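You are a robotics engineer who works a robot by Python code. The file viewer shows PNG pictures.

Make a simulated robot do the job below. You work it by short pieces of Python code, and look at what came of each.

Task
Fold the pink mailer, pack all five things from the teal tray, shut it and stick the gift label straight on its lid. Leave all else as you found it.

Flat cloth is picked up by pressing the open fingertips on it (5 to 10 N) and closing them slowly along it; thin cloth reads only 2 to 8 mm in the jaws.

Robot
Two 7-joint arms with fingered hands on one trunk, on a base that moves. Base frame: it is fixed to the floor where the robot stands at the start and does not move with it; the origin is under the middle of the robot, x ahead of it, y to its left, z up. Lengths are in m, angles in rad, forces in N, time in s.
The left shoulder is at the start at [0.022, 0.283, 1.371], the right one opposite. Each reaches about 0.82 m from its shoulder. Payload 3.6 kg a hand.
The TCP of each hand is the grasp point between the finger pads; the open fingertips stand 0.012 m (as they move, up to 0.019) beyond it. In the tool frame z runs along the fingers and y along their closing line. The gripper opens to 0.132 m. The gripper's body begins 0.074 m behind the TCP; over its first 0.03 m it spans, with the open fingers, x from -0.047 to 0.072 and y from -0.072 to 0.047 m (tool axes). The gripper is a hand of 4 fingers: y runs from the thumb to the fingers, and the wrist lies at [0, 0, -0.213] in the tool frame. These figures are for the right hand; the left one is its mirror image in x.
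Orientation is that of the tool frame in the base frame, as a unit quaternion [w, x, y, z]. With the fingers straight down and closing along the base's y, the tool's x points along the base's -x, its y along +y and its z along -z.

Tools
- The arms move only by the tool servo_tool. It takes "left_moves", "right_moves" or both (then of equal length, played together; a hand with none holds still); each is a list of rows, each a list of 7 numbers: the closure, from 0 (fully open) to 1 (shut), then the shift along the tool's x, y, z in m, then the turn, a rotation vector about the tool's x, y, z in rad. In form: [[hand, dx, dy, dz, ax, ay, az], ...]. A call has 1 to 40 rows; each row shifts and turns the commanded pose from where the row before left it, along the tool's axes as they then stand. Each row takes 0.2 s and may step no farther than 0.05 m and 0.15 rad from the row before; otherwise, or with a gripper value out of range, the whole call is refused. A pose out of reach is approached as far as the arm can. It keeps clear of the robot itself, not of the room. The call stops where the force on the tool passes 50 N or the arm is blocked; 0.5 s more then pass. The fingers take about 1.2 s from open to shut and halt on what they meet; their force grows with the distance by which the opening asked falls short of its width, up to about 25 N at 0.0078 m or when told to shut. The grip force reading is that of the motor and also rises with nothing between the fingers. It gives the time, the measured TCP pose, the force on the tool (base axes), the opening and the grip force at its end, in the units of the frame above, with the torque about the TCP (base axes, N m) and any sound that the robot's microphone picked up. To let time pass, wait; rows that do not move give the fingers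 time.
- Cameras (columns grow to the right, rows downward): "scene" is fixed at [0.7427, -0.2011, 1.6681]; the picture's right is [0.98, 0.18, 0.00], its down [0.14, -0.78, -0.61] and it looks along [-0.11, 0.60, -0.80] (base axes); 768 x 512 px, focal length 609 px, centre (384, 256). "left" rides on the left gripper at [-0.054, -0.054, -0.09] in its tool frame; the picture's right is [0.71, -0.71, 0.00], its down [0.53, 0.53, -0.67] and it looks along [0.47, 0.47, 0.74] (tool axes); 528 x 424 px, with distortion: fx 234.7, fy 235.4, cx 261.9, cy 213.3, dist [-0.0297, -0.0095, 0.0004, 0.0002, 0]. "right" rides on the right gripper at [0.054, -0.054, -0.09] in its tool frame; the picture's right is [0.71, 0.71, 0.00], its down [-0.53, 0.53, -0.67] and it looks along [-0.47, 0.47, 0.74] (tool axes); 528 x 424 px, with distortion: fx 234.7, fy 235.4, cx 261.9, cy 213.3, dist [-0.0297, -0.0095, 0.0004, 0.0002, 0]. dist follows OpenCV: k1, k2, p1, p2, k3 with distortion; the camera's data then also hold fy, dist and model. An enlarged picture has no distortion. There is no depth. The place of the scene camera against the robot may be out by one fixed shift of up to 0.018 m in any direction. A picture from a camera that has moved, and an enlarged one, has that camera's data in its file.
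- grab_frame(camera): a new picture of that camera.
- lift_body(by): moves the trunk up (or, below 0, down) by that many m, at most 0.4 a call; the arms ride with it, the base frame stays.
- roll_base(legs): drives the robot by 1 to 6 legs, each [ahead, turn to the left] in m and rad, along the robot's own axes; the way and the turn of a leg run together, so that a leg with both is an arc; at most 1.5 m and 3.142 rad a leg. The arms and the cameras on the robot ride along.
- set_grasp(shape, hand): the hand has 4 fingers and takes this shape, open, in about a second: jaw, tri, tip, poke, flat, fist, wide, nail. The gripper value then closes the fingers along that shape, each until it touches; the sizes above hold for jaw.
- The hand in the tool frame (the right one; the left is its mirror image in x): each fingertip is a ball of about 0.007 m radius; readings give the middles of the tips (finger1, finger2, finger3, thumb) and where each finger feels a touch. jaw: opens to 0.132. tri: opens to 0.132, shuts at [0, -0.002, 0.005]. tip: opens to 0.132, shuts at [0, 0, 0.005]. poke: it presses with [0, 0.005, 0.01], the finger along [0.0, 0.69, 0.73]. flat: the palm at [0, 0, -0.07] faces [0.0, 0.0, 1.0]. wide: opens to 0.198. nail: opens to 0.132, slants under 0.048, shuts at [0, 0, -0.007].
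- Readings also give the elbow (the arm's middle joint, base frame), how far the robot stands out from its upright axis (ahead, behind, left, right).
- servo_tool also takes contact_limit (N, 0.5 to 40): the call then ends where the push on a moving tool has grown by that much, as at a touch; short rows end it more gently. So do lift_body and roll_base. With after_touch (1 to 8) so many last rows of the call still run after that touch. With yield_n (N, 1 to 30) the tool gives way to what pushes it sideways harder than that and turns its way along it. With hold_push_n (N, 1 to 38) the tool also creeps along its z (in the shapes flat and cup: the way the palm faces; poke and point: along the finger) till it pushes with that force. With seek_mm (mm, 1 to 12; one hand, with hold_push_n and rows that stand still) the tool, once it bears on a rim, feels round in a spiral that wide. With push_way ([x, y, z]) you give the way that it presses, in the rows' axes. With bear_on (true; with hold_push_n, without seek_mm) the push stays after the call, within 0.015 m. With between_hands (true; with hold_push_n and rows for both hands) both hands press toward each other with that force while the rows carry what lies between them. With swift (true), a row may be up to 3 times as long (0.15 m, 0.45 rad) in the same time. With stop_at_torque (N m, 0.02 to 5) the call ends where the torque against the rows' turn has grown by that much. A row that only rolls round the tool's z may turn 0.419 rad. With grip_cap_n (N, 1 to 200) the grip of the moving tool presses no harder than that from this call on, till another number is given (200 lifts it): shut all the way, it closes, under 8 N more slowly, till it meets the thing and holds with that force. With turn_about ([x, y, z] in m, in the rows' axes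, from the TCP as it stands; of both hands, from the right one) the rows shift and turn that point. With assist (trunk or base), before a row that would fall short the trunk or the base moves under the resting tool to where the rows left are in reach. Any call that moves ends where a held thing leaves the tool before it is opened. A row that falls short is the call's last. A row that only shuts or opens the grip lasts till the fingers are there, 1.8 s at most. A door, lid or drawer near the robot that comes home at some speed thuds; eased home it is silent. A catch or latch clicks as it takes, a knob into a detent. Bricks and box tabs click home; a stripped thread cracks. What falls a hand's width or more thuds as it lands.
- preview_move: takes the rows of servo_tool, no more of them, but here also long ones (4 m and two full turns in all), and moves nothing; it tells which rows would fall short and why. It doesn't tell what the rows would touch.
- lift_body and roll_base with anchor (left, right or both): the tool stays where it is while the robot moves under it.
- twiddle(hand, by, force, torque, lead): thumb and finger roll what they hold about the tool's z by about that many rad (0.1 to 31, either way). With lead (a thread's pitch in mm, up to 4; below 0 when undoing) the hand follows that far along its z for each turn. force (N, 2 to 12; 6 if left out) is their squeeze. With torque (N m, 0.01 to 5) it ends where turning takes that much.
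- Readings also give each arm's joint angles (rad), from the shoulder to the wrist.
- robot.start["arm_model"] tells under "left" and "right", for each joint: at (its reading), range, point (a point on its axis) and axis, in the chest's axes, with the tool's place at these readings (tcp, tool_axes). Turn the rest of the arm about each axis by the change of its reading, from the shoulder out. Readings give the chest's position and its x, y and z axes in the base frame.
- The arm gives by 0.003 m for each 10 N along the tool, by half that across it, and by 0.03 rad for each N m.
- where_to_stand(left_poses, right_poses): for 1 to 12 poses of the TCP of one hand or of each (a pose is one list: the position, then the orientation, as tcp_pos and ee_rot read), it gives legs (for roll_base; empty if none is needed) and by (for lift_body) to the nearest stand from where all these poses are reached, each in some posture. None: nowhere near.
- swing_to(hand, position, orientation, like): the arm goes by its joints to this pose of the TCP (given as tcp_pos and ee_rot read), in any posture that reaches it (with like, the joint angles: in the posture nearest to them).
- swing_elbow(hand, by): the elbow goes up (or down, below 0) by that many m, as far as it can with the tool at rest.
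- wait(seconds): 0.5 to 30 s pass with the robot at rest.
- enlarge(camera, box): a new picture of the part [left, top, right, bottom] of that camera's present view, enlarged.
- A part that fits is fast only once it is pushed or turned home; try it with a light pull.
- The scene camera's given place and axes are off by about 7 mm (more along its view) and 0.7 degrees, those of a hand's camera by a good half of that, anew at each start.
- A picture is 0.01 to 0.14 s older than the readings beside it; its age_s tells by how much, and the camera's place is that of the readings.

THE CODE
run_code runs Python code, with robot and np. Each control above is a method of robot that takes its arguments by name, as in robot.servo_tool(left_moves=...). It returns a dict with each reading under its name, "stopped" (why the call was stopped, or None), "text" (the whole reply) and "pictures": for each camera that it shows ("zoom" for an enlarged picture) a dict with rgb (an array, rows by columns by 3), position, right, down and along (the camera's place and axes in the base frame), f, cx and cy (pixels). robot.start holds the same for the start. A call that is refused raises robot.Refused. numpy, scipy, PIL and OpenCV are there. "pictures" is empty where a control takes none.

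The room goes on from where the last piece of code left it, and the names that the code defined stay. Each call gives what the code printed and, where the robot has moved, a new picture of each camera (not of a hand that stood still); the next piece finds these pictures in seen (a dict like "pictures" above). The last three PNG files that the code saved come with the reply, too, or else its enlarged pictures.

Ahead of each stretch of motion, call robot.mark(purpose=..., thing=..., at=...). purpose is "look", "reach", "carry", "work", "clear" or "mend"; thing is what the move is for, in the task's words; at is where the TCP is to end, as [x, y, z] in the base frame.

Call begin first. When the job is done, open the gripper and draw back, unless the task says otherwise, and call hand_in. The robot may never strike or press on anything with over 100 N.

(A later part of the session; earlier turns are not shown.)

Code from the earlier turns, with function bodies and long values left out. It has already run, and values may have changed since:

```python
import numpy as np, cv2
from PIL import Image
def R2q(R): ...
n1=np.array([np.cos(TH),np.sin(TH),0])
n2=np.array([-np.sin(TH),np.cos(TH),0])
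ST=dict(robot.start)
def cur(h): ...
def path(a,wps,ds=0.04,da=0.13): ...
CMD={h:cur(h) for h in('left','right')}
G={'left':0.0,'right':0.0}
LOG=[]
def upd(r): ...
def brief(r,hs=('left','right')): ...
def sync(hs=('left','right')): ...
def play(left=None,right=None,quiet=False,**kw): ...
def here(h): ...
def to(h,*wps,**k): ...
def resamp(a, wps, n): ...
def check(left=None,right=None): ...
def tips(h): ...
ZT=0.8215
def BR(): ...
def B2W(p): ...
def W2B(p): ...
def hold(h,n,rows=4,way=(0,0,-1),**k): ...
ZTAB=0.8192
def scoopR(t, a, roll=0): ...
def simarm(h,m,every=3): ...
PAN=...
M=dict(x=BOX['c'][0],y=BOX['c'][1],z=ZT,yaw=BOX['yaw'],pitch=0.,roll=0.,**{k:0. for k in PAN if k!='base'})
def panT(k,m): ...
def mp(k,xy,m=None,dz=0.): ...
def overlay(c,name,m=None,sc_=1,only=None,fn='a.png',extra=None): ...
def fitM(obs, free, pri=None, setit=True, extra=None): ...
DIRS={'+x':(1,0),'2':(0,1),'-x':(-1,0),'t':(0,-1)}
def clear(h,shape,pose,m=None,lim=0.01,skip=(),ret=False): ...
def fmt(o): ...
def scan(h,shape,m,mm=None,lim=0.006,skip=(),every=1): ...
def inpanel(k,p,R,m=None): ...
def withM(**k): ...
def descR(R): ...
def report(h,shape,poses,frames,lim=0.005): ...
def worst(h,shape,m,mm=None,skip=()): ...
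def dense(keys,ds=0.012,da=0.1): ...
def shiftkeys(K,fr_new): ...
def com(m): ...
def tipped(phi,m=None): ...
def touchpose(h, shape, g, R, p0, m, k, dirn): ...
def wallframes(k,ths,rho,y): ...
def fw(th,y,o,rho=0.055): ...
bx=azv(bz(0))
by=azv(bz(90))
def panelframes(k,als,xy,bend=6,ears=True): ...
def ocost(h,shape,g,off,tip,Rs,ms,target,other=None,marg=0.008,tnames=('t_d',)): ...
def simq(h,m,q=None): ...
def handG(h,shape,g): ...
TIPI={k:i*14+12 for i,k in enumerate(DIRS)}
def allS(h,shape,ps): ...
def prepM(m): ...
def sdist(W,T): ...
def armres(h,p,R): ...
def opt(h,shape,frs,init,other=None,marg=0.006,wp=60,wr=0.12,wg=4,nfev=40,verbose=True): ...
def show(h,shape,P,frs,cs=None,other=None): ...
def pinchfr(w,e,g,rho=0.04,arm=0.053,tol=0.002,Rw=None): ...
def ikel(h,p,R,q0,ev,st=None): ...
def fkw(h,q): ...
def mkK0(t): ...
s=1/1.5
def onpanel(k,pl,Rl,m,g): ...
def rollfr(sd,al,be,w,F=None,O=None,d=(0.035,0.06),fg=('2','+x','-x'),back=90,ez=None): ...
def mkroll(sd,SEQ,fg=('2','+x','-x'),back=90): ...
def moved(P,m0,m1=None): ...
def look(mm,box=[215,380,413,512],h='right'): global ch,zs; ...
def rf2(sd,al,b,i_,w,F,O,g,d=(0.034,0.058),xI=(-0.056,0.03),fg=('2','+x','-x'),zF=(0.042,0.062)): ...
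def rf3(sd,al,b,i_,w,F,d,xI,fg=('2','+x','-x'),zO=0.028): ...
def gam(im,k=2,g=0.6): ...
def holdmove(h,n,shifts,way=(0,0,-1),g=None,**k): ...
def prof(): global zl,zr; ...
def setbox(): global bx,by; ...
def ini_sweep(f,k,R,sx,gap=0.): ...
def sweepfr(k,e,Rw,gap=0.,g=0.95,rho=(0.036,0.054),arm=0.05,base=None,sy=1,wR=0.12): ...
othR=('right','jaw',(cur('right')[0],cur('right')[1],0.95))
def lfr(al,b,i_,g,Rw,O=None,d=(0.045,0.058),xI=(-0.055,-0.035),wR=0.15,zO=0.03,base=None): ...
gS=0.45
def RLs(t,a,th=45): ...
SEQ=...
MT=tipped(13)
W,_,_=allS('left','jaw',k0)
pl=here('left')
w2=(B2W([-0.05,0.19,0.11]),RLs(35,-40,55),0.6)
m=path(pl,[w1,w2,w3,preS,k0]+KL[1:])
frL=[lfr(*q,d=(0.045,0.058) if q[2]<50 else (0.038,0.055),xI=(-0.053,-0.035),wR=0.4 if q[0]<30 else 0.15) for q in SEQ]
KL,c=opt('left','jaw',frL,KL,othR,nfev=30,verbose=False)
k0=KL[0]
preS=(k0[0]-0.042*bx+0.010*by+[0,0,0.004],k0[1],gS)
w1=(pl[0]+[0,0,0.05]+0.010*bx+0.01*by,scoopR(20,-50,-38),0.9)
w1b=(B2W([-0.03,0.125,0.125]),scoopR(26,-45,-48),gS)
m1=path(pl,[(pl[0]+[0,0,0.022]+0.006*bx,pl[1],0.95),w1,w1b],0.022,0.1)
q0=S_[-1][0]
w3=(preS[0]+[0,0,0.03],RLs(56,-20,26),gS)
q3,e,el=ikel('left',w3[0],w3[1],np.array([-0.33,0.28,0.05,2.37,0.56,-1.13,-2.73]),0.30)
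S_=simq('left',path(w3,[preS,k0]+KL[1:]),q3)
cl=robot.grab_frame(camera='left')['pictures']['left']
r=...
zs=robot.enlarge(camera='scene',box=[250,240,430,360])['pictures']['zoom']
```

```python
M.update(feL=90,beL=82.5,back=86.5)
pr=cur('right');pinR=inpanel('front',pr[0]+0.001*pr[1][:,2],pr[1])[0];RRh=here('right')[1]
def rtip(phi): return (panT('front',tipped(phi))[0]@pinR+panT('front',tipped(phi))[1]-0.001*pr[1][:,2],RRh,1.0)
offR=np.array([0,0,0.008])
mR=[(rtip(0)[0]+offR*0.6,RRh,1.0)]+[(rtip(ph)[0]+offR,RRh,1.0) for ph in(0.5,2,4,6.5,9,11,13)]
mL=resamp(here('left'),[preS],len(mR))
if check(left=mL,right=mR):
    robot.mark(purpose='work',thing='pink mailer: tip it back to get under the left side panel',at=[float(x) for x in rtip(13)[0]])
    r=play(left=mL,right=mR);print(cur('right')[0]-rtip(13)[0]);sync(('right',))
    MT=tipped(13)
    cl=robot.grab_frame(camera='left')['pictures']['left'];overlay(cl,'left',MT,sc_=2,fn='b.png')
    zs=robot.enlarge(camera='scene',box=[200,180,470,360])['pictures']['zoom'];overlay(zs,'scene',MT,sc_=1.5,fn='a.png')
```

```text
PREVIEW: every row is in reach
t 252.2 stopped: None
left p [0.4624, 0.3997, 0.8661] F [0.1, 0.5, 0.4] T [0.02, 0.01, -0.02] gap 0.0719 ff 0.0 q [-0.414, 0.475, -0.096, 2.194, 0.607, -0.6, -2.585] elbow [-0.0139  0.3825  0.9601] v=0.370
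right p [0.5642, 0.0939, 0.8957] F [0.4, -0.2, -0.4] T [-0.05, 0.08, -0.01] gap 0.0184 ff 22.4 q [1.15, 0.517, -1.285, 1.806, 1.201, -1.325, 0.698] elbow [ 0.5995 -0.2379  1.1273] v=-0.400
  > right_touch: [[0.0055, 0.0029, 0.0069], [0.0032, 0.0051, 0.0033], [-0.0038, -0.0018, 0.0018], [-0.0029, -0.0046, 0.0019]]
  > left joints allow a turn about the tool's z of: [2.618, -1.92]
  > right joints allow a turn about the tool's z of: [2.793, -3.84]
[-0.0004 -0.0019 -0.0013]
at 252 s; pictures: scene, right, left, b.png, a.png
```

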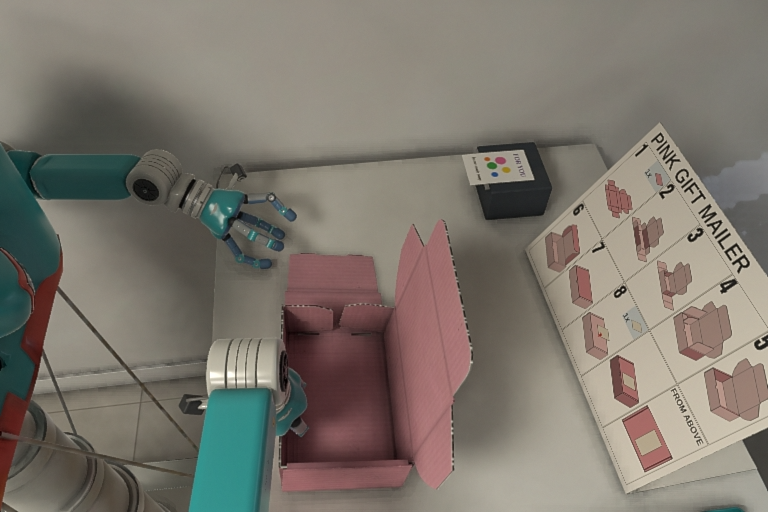

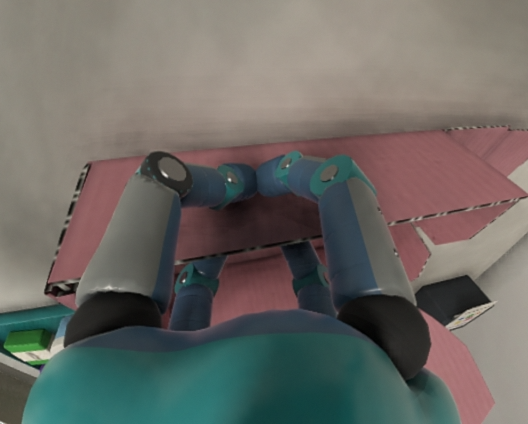

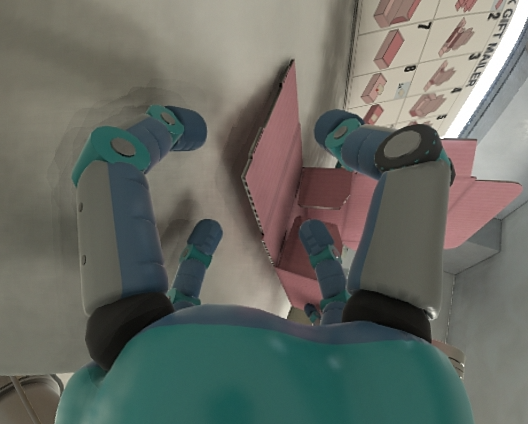

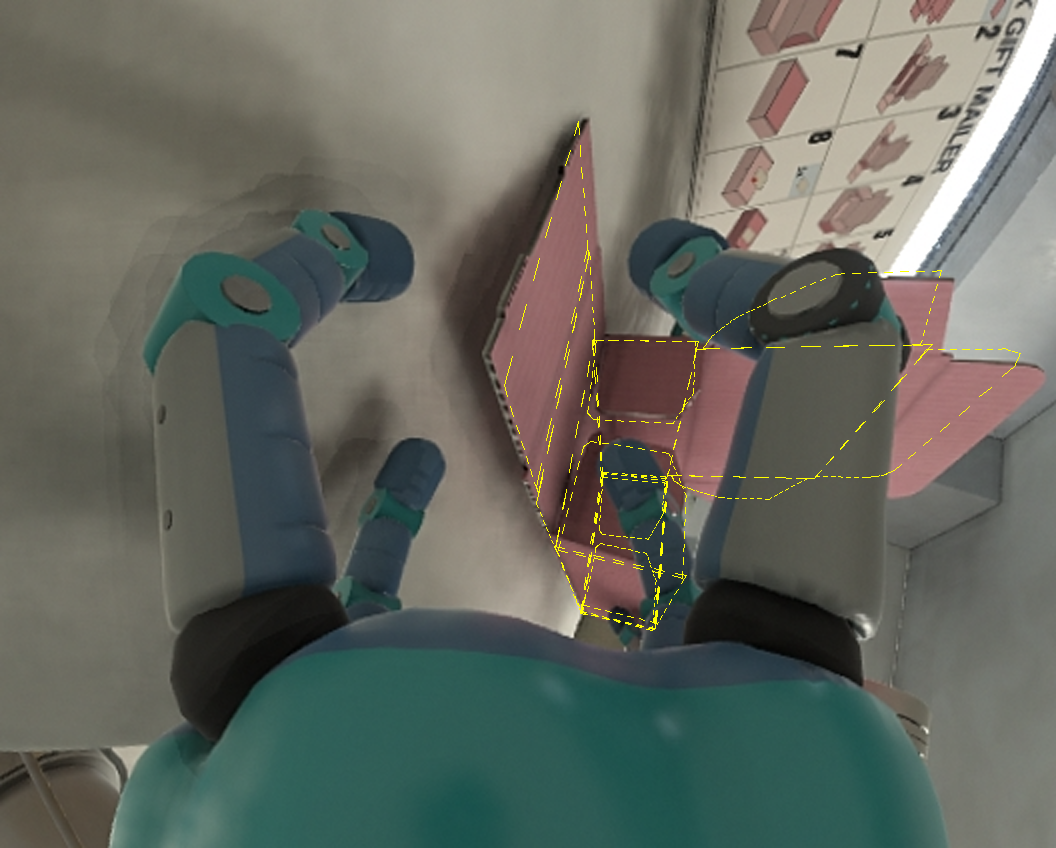

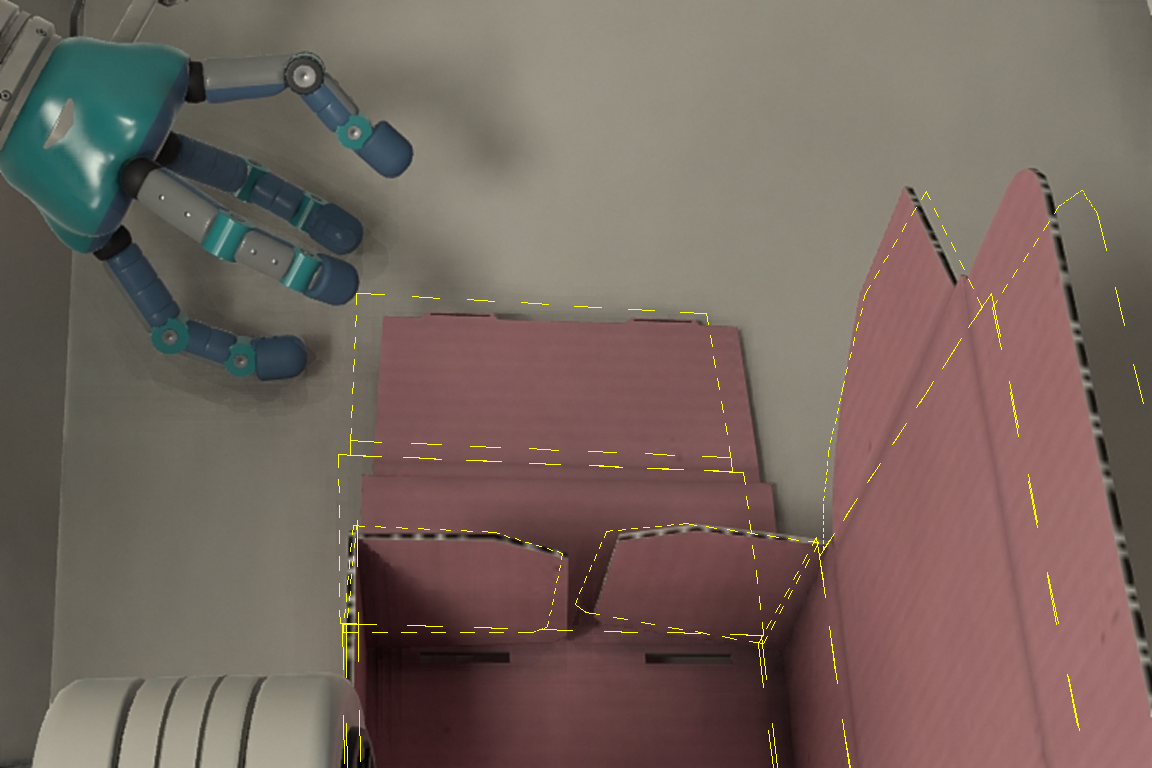

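```python
Mflat=dict(M);M.update(MT)
obs=[(zs,'scene',384*s,317*s,'iL',(-0.07,0.2707)),(zs,'scene',738*s,326*s,'iL',(0.07,0.2707)),(zs,'scene',362*s,475*s,'oL',(-0.0775,0.1934)),(zs,'scene',772*s,483*s,'oL',(0.0775,0.1934)),
 (zs,'scene',510*s,657*s,'base',(-0.025,0.114)),(zs,'scene',646*s,658*s,'base',(0.025,0.114)),(cl,'left',491/2,351/2,'iL',(-0.07,0.2707)),(cl,'left',589/2,120/2,'iL',(0.07,0.2707))]
fitM(obs,['x','y','z','yaw','pitch','roll','oL'],pri={'roll':(0,0.7),'oL':(0,1)},extra=lambda m:[(mp('base',(0.0775,0.12),m,-0.0024)[2]-ZTAB)*1000])
MT=dict(M);print(W2B(mp('iL',(-0.07,0.25),dz=-0.0024)),W2B(mp('iL',(-0.053,0.25),dz=-0.0024)))
# where the box will lie once lowered about its back edge
piv=mp('base',(0.0775,0),dz=-0.0025);c=piv-0.0775*BR()[:,0];Mf=dict(M);Mf.update(x=c[0],y=c[1],z=ZT,pitch=0,roll=0,oL=0)
kk=moved(KL,Mflat,Mf);print(fmt(clear('left','jaw',kk[0],MT,0.012)))
```

```text
{'x': 0.6235, 'y': 0.1465, 'z': 0.8339, 'yaw': 15.1, 'pitch': 8.6, 'roll': -0.1, 'oL': -0.1} res mm [ 1.  -1.7  0.  -1.   0.8 -0.3 -0.1 -0.2 -0.5  0.8  0.3  0.8 -0.8  1.1 -0.8  0.3]
[-0.0697  0.25    0.0197] [-0.0529  0.25    0.0172]
2_d/iL:-3 2_m/iL:1 2_d/table:6 -x_d/table:7 2_m/table:10 -x_m/table:11
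at 252 s; pictures: none, as the robot has not moved
```

```python
pr=here('right')
mR=to('right',(pr[0]+[0,0,0.014]+0.003*bx,pr[1],1.0),ds=0.005)
k0=kk[0];k0=(k0[0]+0.003*bx-[0,0,0.0015],k0[1],k0[2]);pl=here('left')
mL=[pl,(pl[0]+0.004*bx,pl[1],gS)]+path((pl[0]+0.004*bx,pl[1],gS),[k0],0.009)
print(len(mR),len(mL));simarm('left',mL,2)
if check(left=mL,right=mR):
    r=play(left=mL,right=mR)
    cl=robot.grab_frame(camera='left')['pictures']['left']
    zs=robot.enlarge(camera='scene',box=[200,180,470,360])['pictures']['zoom'];overlay(zs,'scene',tipped(13.5,Mf),sc_=1.5,fn='a.png');overlay(cl,'left',tipped(13.5,Mf),sc_=2,fn='b.png')
```

```text
3 9
0 [-0.42  0.47 -0.11  2.19  0.61 -0.6  -2.59] e0.0001 elbow u0.095 v0.371 z0.958
2 [-0.38  0.47 -0.11  2.16  0.6  -0.61 -2.59] e0.0001 elbow u0.108 v0.371 z0.954
4 [-0.33  0.46 -0.12  2.13  0.6  -0.62 -2.58] e0.0001 elbow u0.124 v0.370 z0.948
6 [-0.28  0.46 -0.13  2.09  0.6  -0.63 -2.58] e0.0001 elbow u0.141 v0.370 z0.944
8 [-0.23  0.45 -0.14  2.04  0.61 -0.64 -2.59] e0.0001 elbow u0.157 v0.369 z0.941
PREVIEW: every row is in reach
t 255.0 stopped: None
left p [0.521, 0.403, 0.8619] F [-0.6, 1.2, 0.0] T [0.0, 0.02, 0.03] gap 0.0719 ff 0.1 q [-0.222, 0.452, -0.133, 2.054, 0.6, -0.646, -2.574] elbow [0.0449 0.3971 0.9423] v=0.367
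right p [0.5671, 0.0964, 0.9106] F [-0.3, 0.3, -2.0] T [-0.06, 0.06, -0.01] gap 0.0184 ff 22.2 q [1.173, 0.522, -1.264, 1.81, 1.229, -1.346, 0.696] elbow [ 0.6009 -0.2333  1.1316] v=-0.396
  > right_touch: [[0.0054, 0.0023, 0.0066], [0.0034, 0.0047, 0.0036], [-0.004, -0.0026, 0.0027], [-0.0034, -0.005, 0.0019]]
  > left joints allow a turn about the tool's z of: [3.142, -1.92]
  > right joints allow a turn about the tool's z of: [2.793, -3.665]
at 255 s; pictures: scene, right, left, a.png, b.png
```

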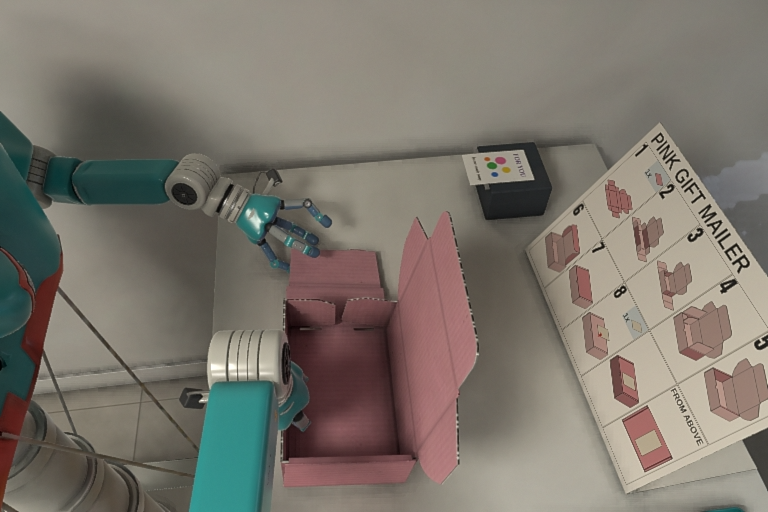

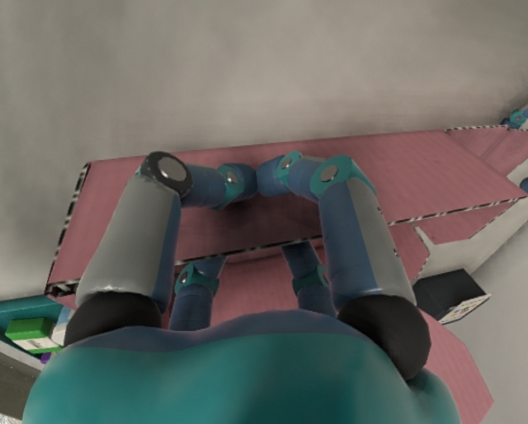

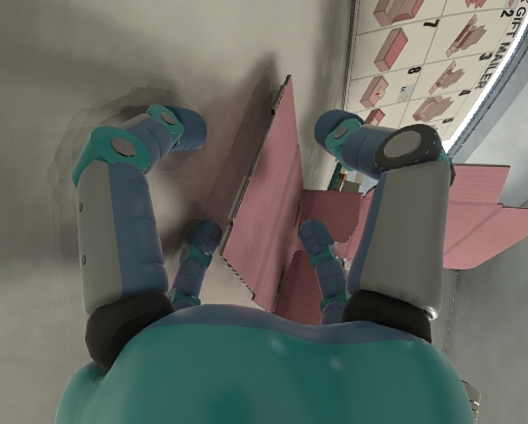

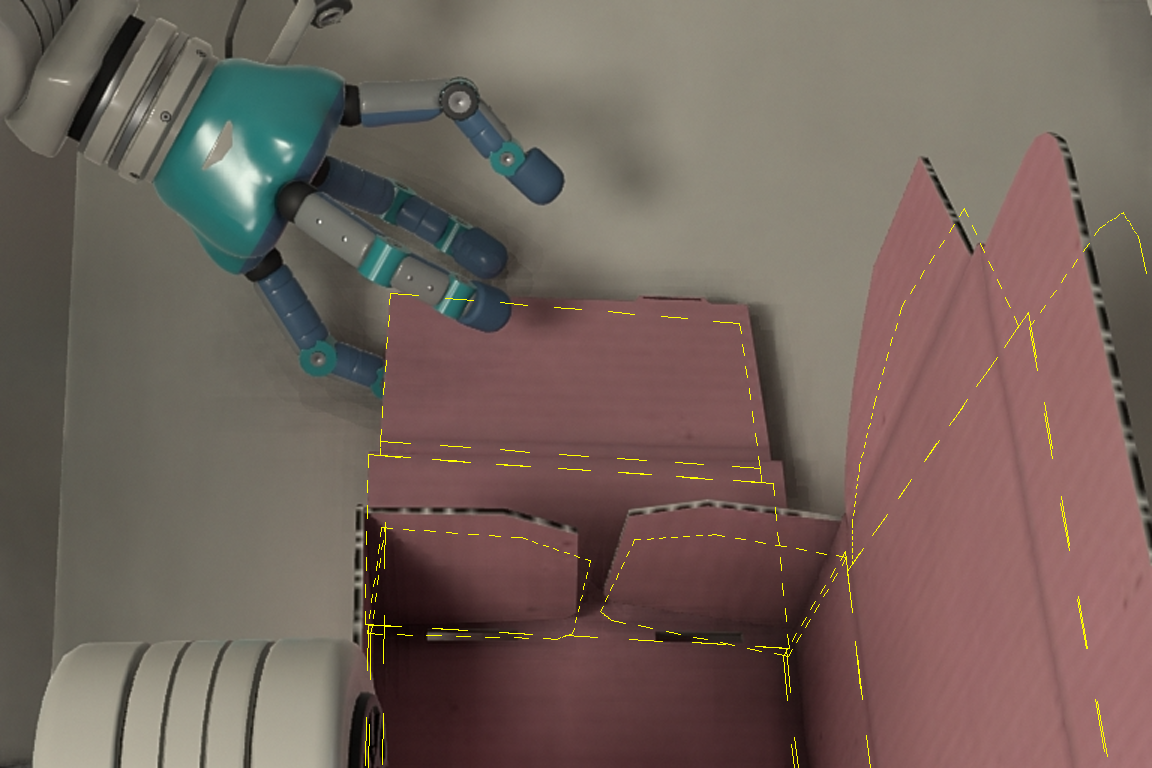

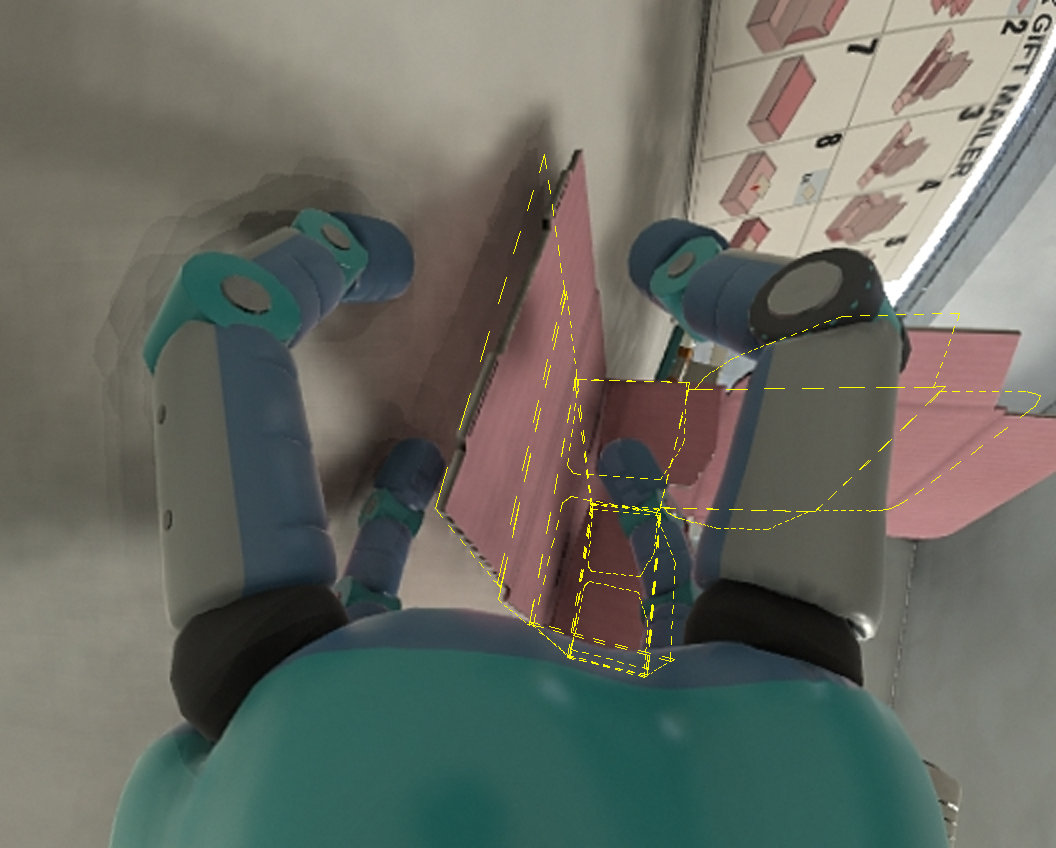

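```python
print(len(KL))
for p,R,g in KL: print(np.round(p,4),np.round(R2q(R),3),round(g,3))
c=robot.grab_frame(camera='scene')['pictures']['scene'];Image.fromarray(c['rgb']).resize((1536,1024)).save('a.png')
c=robot.grab_frame(camera='left')['pictures']['left'];Image.fromarray(c['rgb']).resize((1056,848)).save('b.png')
c=robot.grab_frame(camera='right')['pictures']['right'];Image.fromarray(c['rgb']).resize((1056,848)).save('c.png')
```

```text
10
[0.5051 0.4019 0.8639] [-0.189  0.774 -0.358  0.487] 0.45
[0.5098 0.3936 0.892 ] [-0.129  0.785 -0.334  0.505] 0.45
[0.5194 0.375  0.9228] [-0.05   0.802 -0.312  0.507] 0.45
[0.5315 0.344  0.9434] [ 0.017  0.843 -0.276  0.461] 0.45
[0.544  0.3038 0.9516] [ 0.061  0.878 -0.235  0.411] 0.45
[0.5521 0.2783 0.9482] [ 0.09   0.895 -0.224  0.374] 0.45
[0.5587 0.2576 0.9352] [ 0.101  0.908 -0.222  0.342] 0.45
[0.5612 0.2509 0.9142] [ 0.096  0.918 -0.229  0.309] 0.45
[0.5627 0.2472 0.899 ] [ 0.086  0.929 -0.234  0.274] 0.45
[0.5642 0.2437 0.883 ] [ 0.063  0.937 -0.237  0.25 ] 0.45
at 255 s; pictures: a.png, b.png, c.png
```

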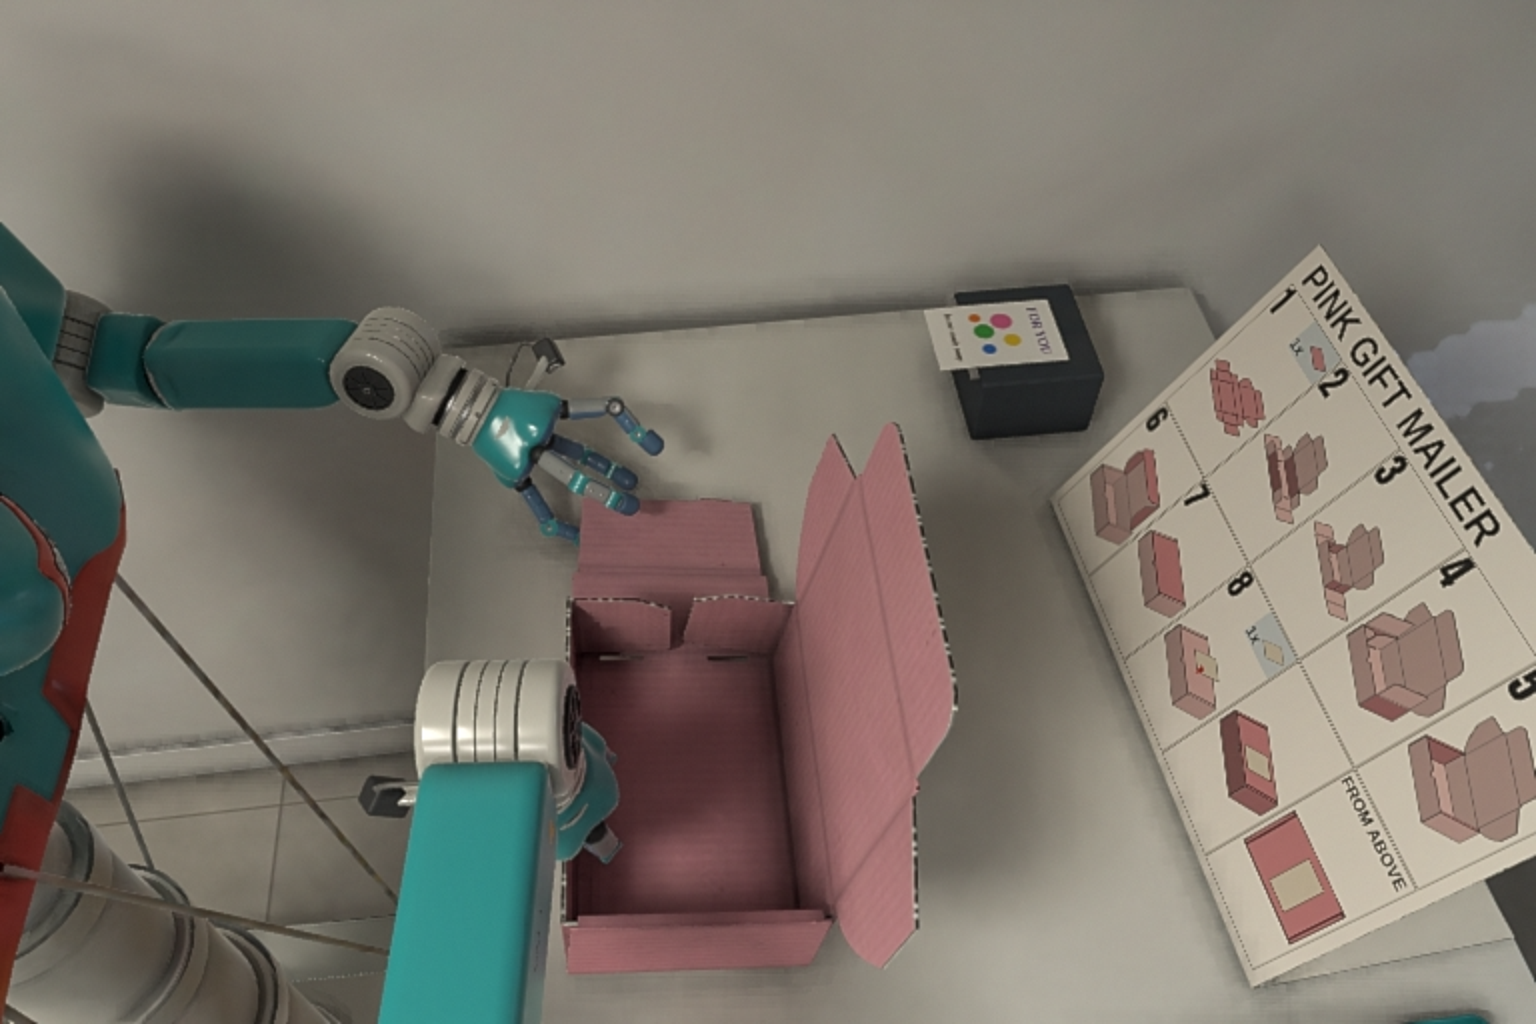

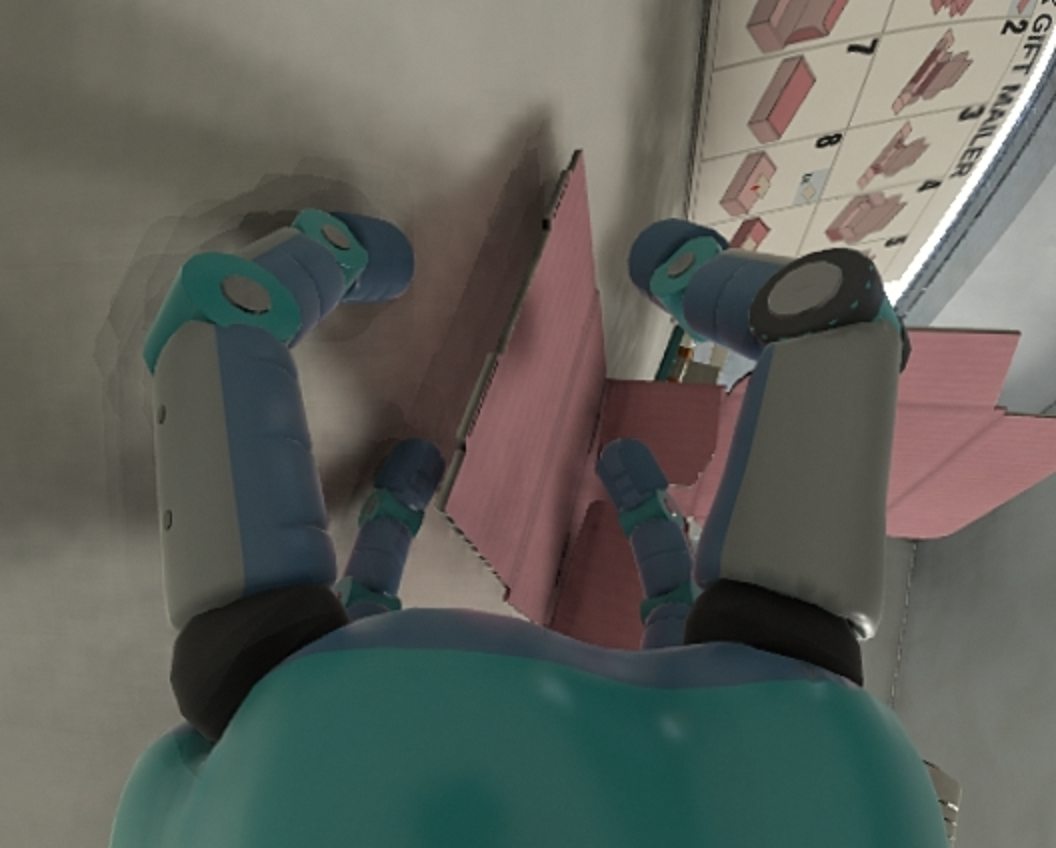

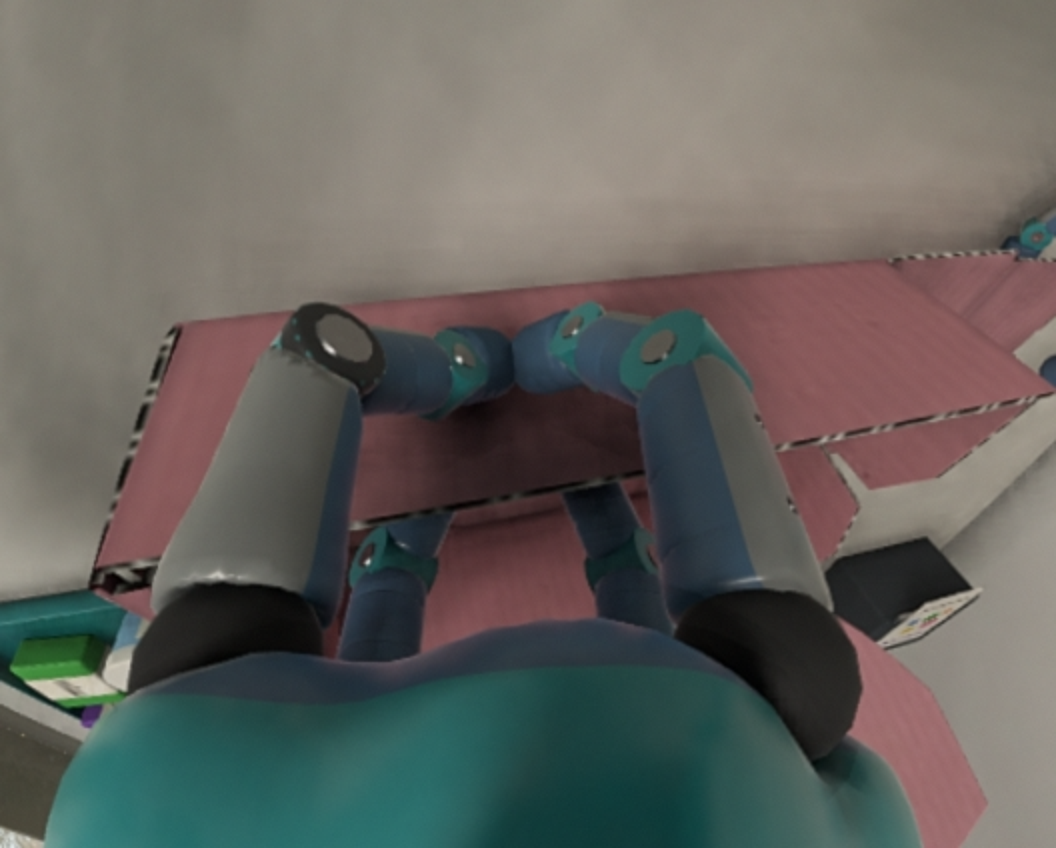

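```python
for r in LOG[-10:]:
    print(r.get('time'),r.get('right_tcp_pos'),r.get('right_ee_rot'),r.get('right_ft_force'),r.get('right_torque'),'|L',r.get('left_tcp_pos'),r.get('left_ft_force'))
print(ST.keys())
print(tips('left'),tips('right'))
Rk,t=panT('iL',M);print((tips('left')-t)@Rk)
Rk,t=panT('iL',Mf);print((tips('left')-t)@Rk)
print(G,CMD['left'][0],CMD['right'][0])
for p,R,g in kk: print(np.round(p,4),descR(R))
print(descR(cur('left')[1]),descR(cur('right')[1]))
```

```text
231.0 [0.5512, 0.1373, 0.8656] [-0.044, 0.203, 0.973, 0.098] [-0.2, -1.2, -0.2] [0.06, -0.02, 0.04] |L [0.5809, 0.2957, 0.9455] [-0.7, -0.4, 0.5]
232.5 [0.5525, 0.0908, 0.8653] [-0.037, 0.243, 0.964, 0.101] [-0.2, -0.3, -0.3] [0.03, -0.01, 0.05] |L [0.5808, 0.2957, 0.9455] [0.3, 0.0, -0.8]
233.4 [0.5528, 0.0923, 0.8639] [-0.036, 0.241, 0.964, 0.105] [0.0, -4.8, 18.5] [0.13, -0.01, 0.08] |L [0.5811, 0.2945, 0.9454] [0.2, 0.1, -0.1]
238.1 [0.5528, 0.0924, 0.8638] [-0.036, 0.241, 0.964, 0.105] [-0.1, -4.4, 17.2] [0.09, -0.03, 0.09] |L [0.6348, 0.2363, 0.8712] [-1.0, -0.3, -0.6]
239.8 [0.5528, 0.0924, 0.8638] [-0.036, 0.241, 0.964, 0.105] [0.6, -3.5, 18.0] [0.09, -0.03, 0.08] |L [0.5656, 0.2511, 0.9242] [0.5, 0.2, -0.1]
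245.6 [0.5515, 0.0918, 0.8631] [-0.036, 0.24, 0.964, 0.105] [-2.4, -4.7, 17.4] [0.08, -0.11, 0.12] |L [0.5611, 0.2119, 0.8792] [2.8, 1.8, 2.9]
247.3 [0.5515, 0.0919, 0.8631] [-0.036, 0.24, 0.964, 0.105] [-2.5, -3.4, 18.1] [0.07, -0.04, 0.04] |L [0.5497, 0.2595, 0.9469] [0.9, -0.3, -0.1]
250.1 [0.5515, 0.0919, 0.8631] [-0.035, 0.24, 0.964, 0.104] [-1.6, -3.8, 18.1] [0.07, -0.12, 0.09] |L [0.463, 0.4003, 0.8973] [-0.1, 0.9, -0.9]
252.2 [0.5642, 0.0939, 0.8957] [-0.039, 0.243, 0.964, 0.098] [0.4, -0.2, -0.4] [-0.05, 0.08, -0.01] |L [0.4624, 0.3997, 0.8661] [0.1, 0.5, 0.4]
255.0 [0.5671, 0.0964, 0.9106] [-0.039, 0.243, 0.964, 0.099] [-0.3, 0.3, -2.0] [-0.06, 0.06, -0.01] |L [0.521, 0.403, 0.8619] [-0.6, 1.2, 0.0]
dict_keys(['stopped', 'text', 'time', 'left_tcp_pos', 'left_ee_rot', 'left_ft_force', 'left_torque', 'left_finger_gap', 'left_finger_force', 'left_shape', 'left_fingertips', 'left_joint angles', 'left_elbow', 'right_tcp_pos', 'right_ee_rot', 'right_ft_force', 'right_torque', 'right_finger_gap', 'right_finger_force', 'right_shape', 'right_fingertips', 'right_joint angles', 'right_elbow', 'trunk travel left (down, up)', 'robot x, y, heading', 'stands out', 'chest position', 'chest axes', 'pictures', 'arm_model', "left joints allow a turn about the tool's z of", "right joints allow a turn about the tool's z of", 'left_touch', 'stopped in row 6 (left hand)', 'left_mean force', 'left_still pressing with', 'right_mean force', 'right_touch', 'stopped in row 8 (right hand)', 'stopped in row 7 (right hand)', 'stopped in row 4 (left hand)', 'right_still pressing with', 'stopped in row 4 (right hand)'])
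[[0.5151 0.4347 0.8331]
 [0.5096 0.3735 0.8318]
 [0.5356 0.3701 0.8865]
 [0.5416 0.4309 0.8875]] [[0.5587 0.1013 0.9097]
 [0.5707 0.1029 0.9111]
 [0.5733 0.0936 0.908 ]
 [0.5632 0.0892 0.9082]]
[[-0.029   0.3065 -0.0042]
 [-0.0499  0.2488 -0.0089]
 [-0.0341  0.2385  0.0488]
 [-0.0129  0.2957  0.0532]]
[[-0.0282  0.3065  0.0116]
 [-0.0495  0.2488  0.0103]
 [-0.0253  0.2387  0.065 ]
 [-0.0037  0.2959  0.066 ]]
{'left': np.float64(0.4501210176911198), 'right': np.float64(1.0)} [0.5213 0.4033 0.8624] [0.5671 0.0948 0.9097]
[0.5184 0.4024 0.8639] (63, -20, -136)
[0.5229 0.394  0.892 ] (63, -25, -127)
[0.532  0.3751 0.9228] (61, -32, -117)
[0.5432 0.3439 0.9434] (55, -37, -106)
[0.5546 0.3033 0.9516] (49, -40, -97)
[0.5619 0.2776 0.9482] (45, -44, -91)
[0.568  0.2567 0.9352] (42, -47, -87)
[0.5703 0.2499 0.9142] (38, -48, -87)
[0.5718 0.2462 0.899 ] (33, -48, -87)
[0.5731 0.2427 0.883 ] (30, -45, -90)
(63, -20, -136) (12, 82, -36)
at 255 s; pictures: none, as the robot has not moved
```

```python
pR=np.array([0.5555,0.0915,0.8665]);RR=CMD['right'][1]
mR=to('right',(pR,RR,1.0),ds=0.012)
robot.mark(purpose='work',thing='pink mailer (set down, left side panel on the left finger)',at=[float(x) for x in pR])
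if check(right=mR):
    play(right=mR)
    if not ST['stopped']: hold('right',18)
M.update(Mf);M['oL']=8.5;setbox()
look(M,[260,230,460,363],'left')
```

```text
PREVIEW: every row is in reach
t 256.2 stopped: None
left p [0.5209, 0.4032, 0.8618] F [0.8, -0.6, -0.1] T [0.03, -0.01, -0.01] gap 0.0725 ff 0.0 q [-0.222, 0.452, -0.133, 2.054, 0.6, -0.644, -2.576] elbow [0.0449 0.3971 0.9423] v=0.367
right p [0.5552, 0.0919, 0.8666] F [-1.0, -0.2, 1.4] T [0.04, -0.16, -0.04] gap 0.0185 ff 22.0 q [1.1, 0.497, -1.321, 1.796, 1.127, -1.29, 0.71] elbow [ 0.5948 -0.2395  1.1085] v=-0.400
  > left_touch: [-, [0.0054, 0.0494, -0.0139], -, -]
  > right_touch: [[0.0065, 0.0025, 0.0046], [0.0029, 0.0051, 0.006], [-0.0042, -0.0029, 0.0061], [-0.0016, -0.006, 0.0007]]
  > right joints allow a turn about the tool's z of: [2.967, -3.84]
t 257.3 stopped: None
right p [0.5552, 0.0925, 0.8633] F [-1.3, -4.4, 18.1] T [0.05, -0.2, -0.04] gap 0.0186 ff 22.1 q [1.093, 0.496, -1.325, 1.792, 1.119, -1.281, 0.705] elbow [ 0.5922 -0.2395  1.1058] v=-0.400
  > left_touch: [-, [0.0053, 0.049, -0.0138], -, -]
  > right_touch: [[0.006, 0.004, 0.006], [0.0032, 0.0049, 0.006], [-0.0049, -0.0032, 0.0058], [-0.002, -0.0055, 0.0009]]
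  > right joints allow a turn about the tool's z of: [2.967, -3.84]
at 257 s; pictures: scene, right, a.png, b.png
```

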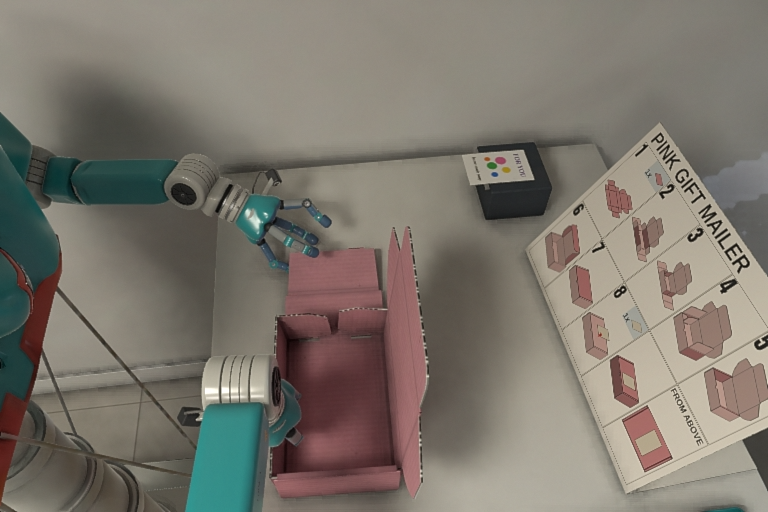

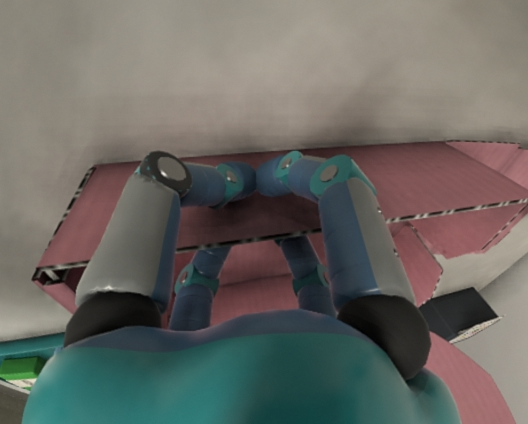

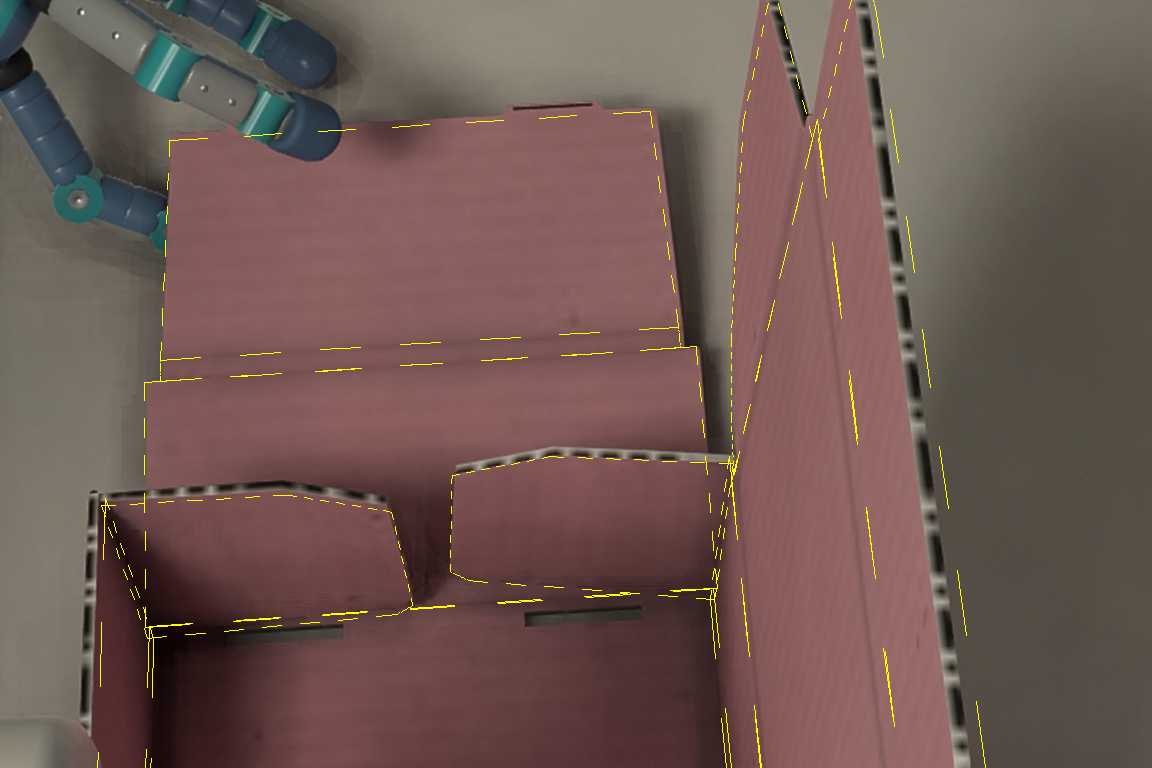

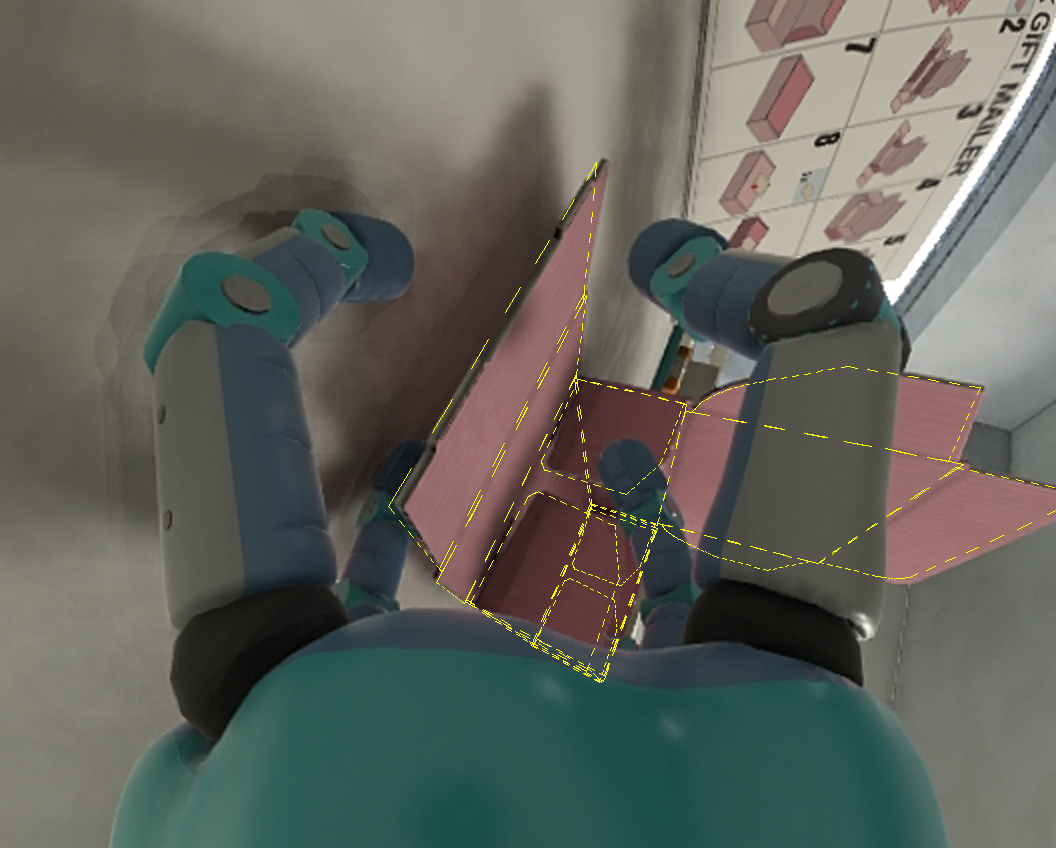

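```python
M['x']-=0.0003;M['y']+=0.0005;setbox()
kk=moved(KL,Mflat)
mL=path(here('left'),kk[1:],0.014,0.1)
print(len(mL));simarm('left',mL,3);check(left=mL)
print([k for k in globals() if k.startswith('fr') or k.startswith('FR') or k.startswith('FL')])
print(PAN['iL'][3],PAN['oL'][3],PAN['bL'][3],PAN['flL'][3],PAN['tuck'][3],PAN['lid'][3],PAN['feL'][3],sep='\n')
```

```text
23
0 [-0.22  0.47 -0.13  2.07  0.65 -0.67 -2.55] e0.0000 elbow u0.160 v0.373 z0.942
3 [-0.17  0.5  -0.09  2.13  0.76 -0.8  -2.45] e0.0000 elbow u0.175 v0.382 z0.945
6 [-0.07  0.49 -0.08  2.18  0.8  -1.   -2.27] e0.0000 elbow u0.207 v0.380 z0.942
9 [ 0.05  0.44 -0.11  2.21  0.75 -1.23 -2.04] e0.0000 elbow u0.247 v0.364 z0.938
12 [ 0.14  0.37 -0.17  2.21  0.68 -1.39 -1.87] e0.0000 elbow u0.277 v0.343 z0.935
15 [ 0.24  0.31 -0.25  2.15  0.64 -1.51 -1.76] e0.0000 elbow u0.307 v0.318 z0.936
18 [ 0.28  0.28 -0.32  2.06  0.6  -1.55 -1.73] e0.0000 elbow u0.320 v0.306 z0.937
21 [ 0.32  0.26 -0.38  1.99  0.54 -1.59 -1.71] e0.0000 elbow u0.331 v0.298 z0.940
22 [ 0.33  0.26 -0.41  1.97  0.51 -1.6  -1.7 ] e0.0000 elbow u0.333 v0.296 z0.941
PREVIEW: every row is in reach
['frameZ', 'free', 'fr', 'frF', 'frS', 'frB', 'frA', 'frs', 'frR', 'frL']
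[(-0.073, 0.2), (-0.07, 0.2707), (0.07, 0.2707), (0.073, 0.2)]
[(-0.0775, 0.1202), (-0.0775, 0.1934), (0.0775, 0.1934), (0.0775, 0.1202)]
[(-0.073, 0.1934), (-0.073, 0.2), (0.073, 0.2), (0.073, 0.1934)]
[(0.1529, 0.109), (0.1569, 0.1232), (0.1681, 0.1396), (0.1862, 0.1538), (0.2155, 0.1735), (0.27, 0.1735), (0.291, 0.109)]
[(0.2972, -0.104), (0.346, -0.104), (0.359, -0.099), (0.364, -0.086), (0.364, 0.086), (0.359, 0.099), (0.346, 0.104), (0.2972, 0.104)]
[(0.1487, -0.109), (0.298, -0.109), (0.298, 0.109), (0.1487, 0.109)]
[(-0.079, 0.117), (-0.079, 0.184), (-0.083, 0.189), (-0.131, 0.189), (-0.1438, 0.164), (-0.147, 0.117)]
at 257 s; pictures: scene
```

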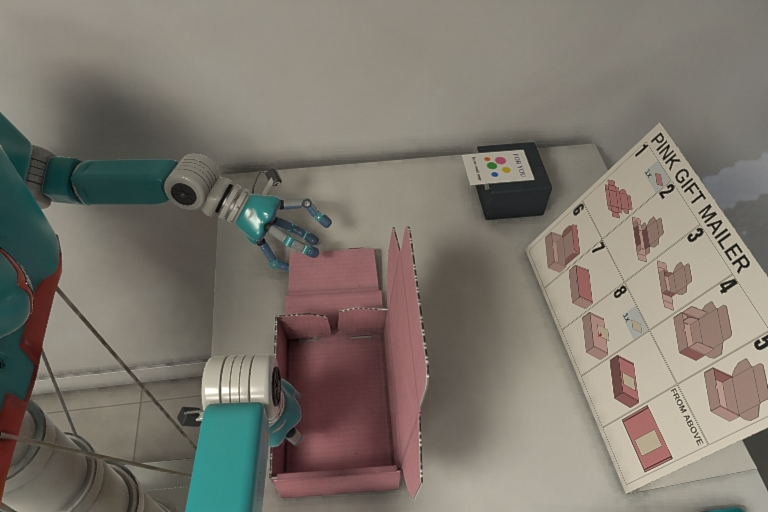

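```python
for f in frL: print({k:f['m'][k] for k in('oL','bL','iL','feL','beL')})
mL=path(here('left'),kk[1:7],0.014,0.1)
robot.mark(purpose='work',thing='pink mailer (fold up the left side wall and roll it over the ears)',at=[float(x) for x in kk[6][0]])
if check(left=mL): play(left=mL)
M.update({k:frL[6]['m'][k] for k in('oL','bL','iL','feL','beL')})
look(M,[260,230,460,363],'left')
```

```text
{'oL': 10, 'bL': 0, 'iL': 0, 'feL': 88, 'beL': 85}
{'oL': 25, 'bL': 1, 'iL': 1, 'feL': 88, 'beL': 85}
{'oL': 45, 'bL': 1, 'iL': 1, 'feL': 88, 'beL': 85}
{'oL': 65, 'bL': 1, 'iL': 2, 'feL': 88, 'beL': 85}
{'oL': 85, 'bL': 2, 'iL': 4, 'feL': 88, 'beL': 85}
{'oL': 90, 'bL': 8, 'iL': 17, 'feL': 90, 'beL': 90}
{'oL': 90, 'bL': 15, 'iL': 40, 'feL': 90, 'beL': 90}
{'oL': 90, 'bL': 24, 'iL': 61, 'feL': 90, 'beL': 90}
{'oL': 90, 'bL': 33, 'iL': 74, 'feL': 90, 'beL': 90}
{'oL': 90, 'bL': 40, 'iL': 86, 'feL': 90, 'beL': 90}
PREVIEW: every row is in reach
t 261.2 stopped: None
left p [0.567, 0.2577, 0.937] F [0.0, 2.8, 1.5] T [-0.05, 0.03, -0.06] gap 0.0712 ff 0.1 q [0.272, 0.295, -0.272, 2.129, 0.634, -1.538, -1.721] elbow [0.2138 0.3879 0.9351] v=0.310
right p [0.5553, 0.0926, 0.8633] F [-0.9, -4.2, 16.8] T [0.06, -0.13, 0.0] gap 0.0186 ff 21.9 q [1.093, 0.496, -1.325, 1.792, 1.119, -1.281, 0.705] elbow [ 0.5922 -0.2395  1.1058] v=-0.400
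  > left_touch: [-, [-0.0046, 0.0419, 0.0119], -, -]
  > right_touch: [[0.0057, 0.0029, 0.0062], [0.0031, 0.0047, 0.0062], [-0.0044, -0.0029, 0.0059], [-0.0018, -0.0055, 0.0015]]
  > left joints allow a turn about the tool's z of: [4.014, -1.396]
at 261 s; pictures: scene, left, a.png, b.png
```

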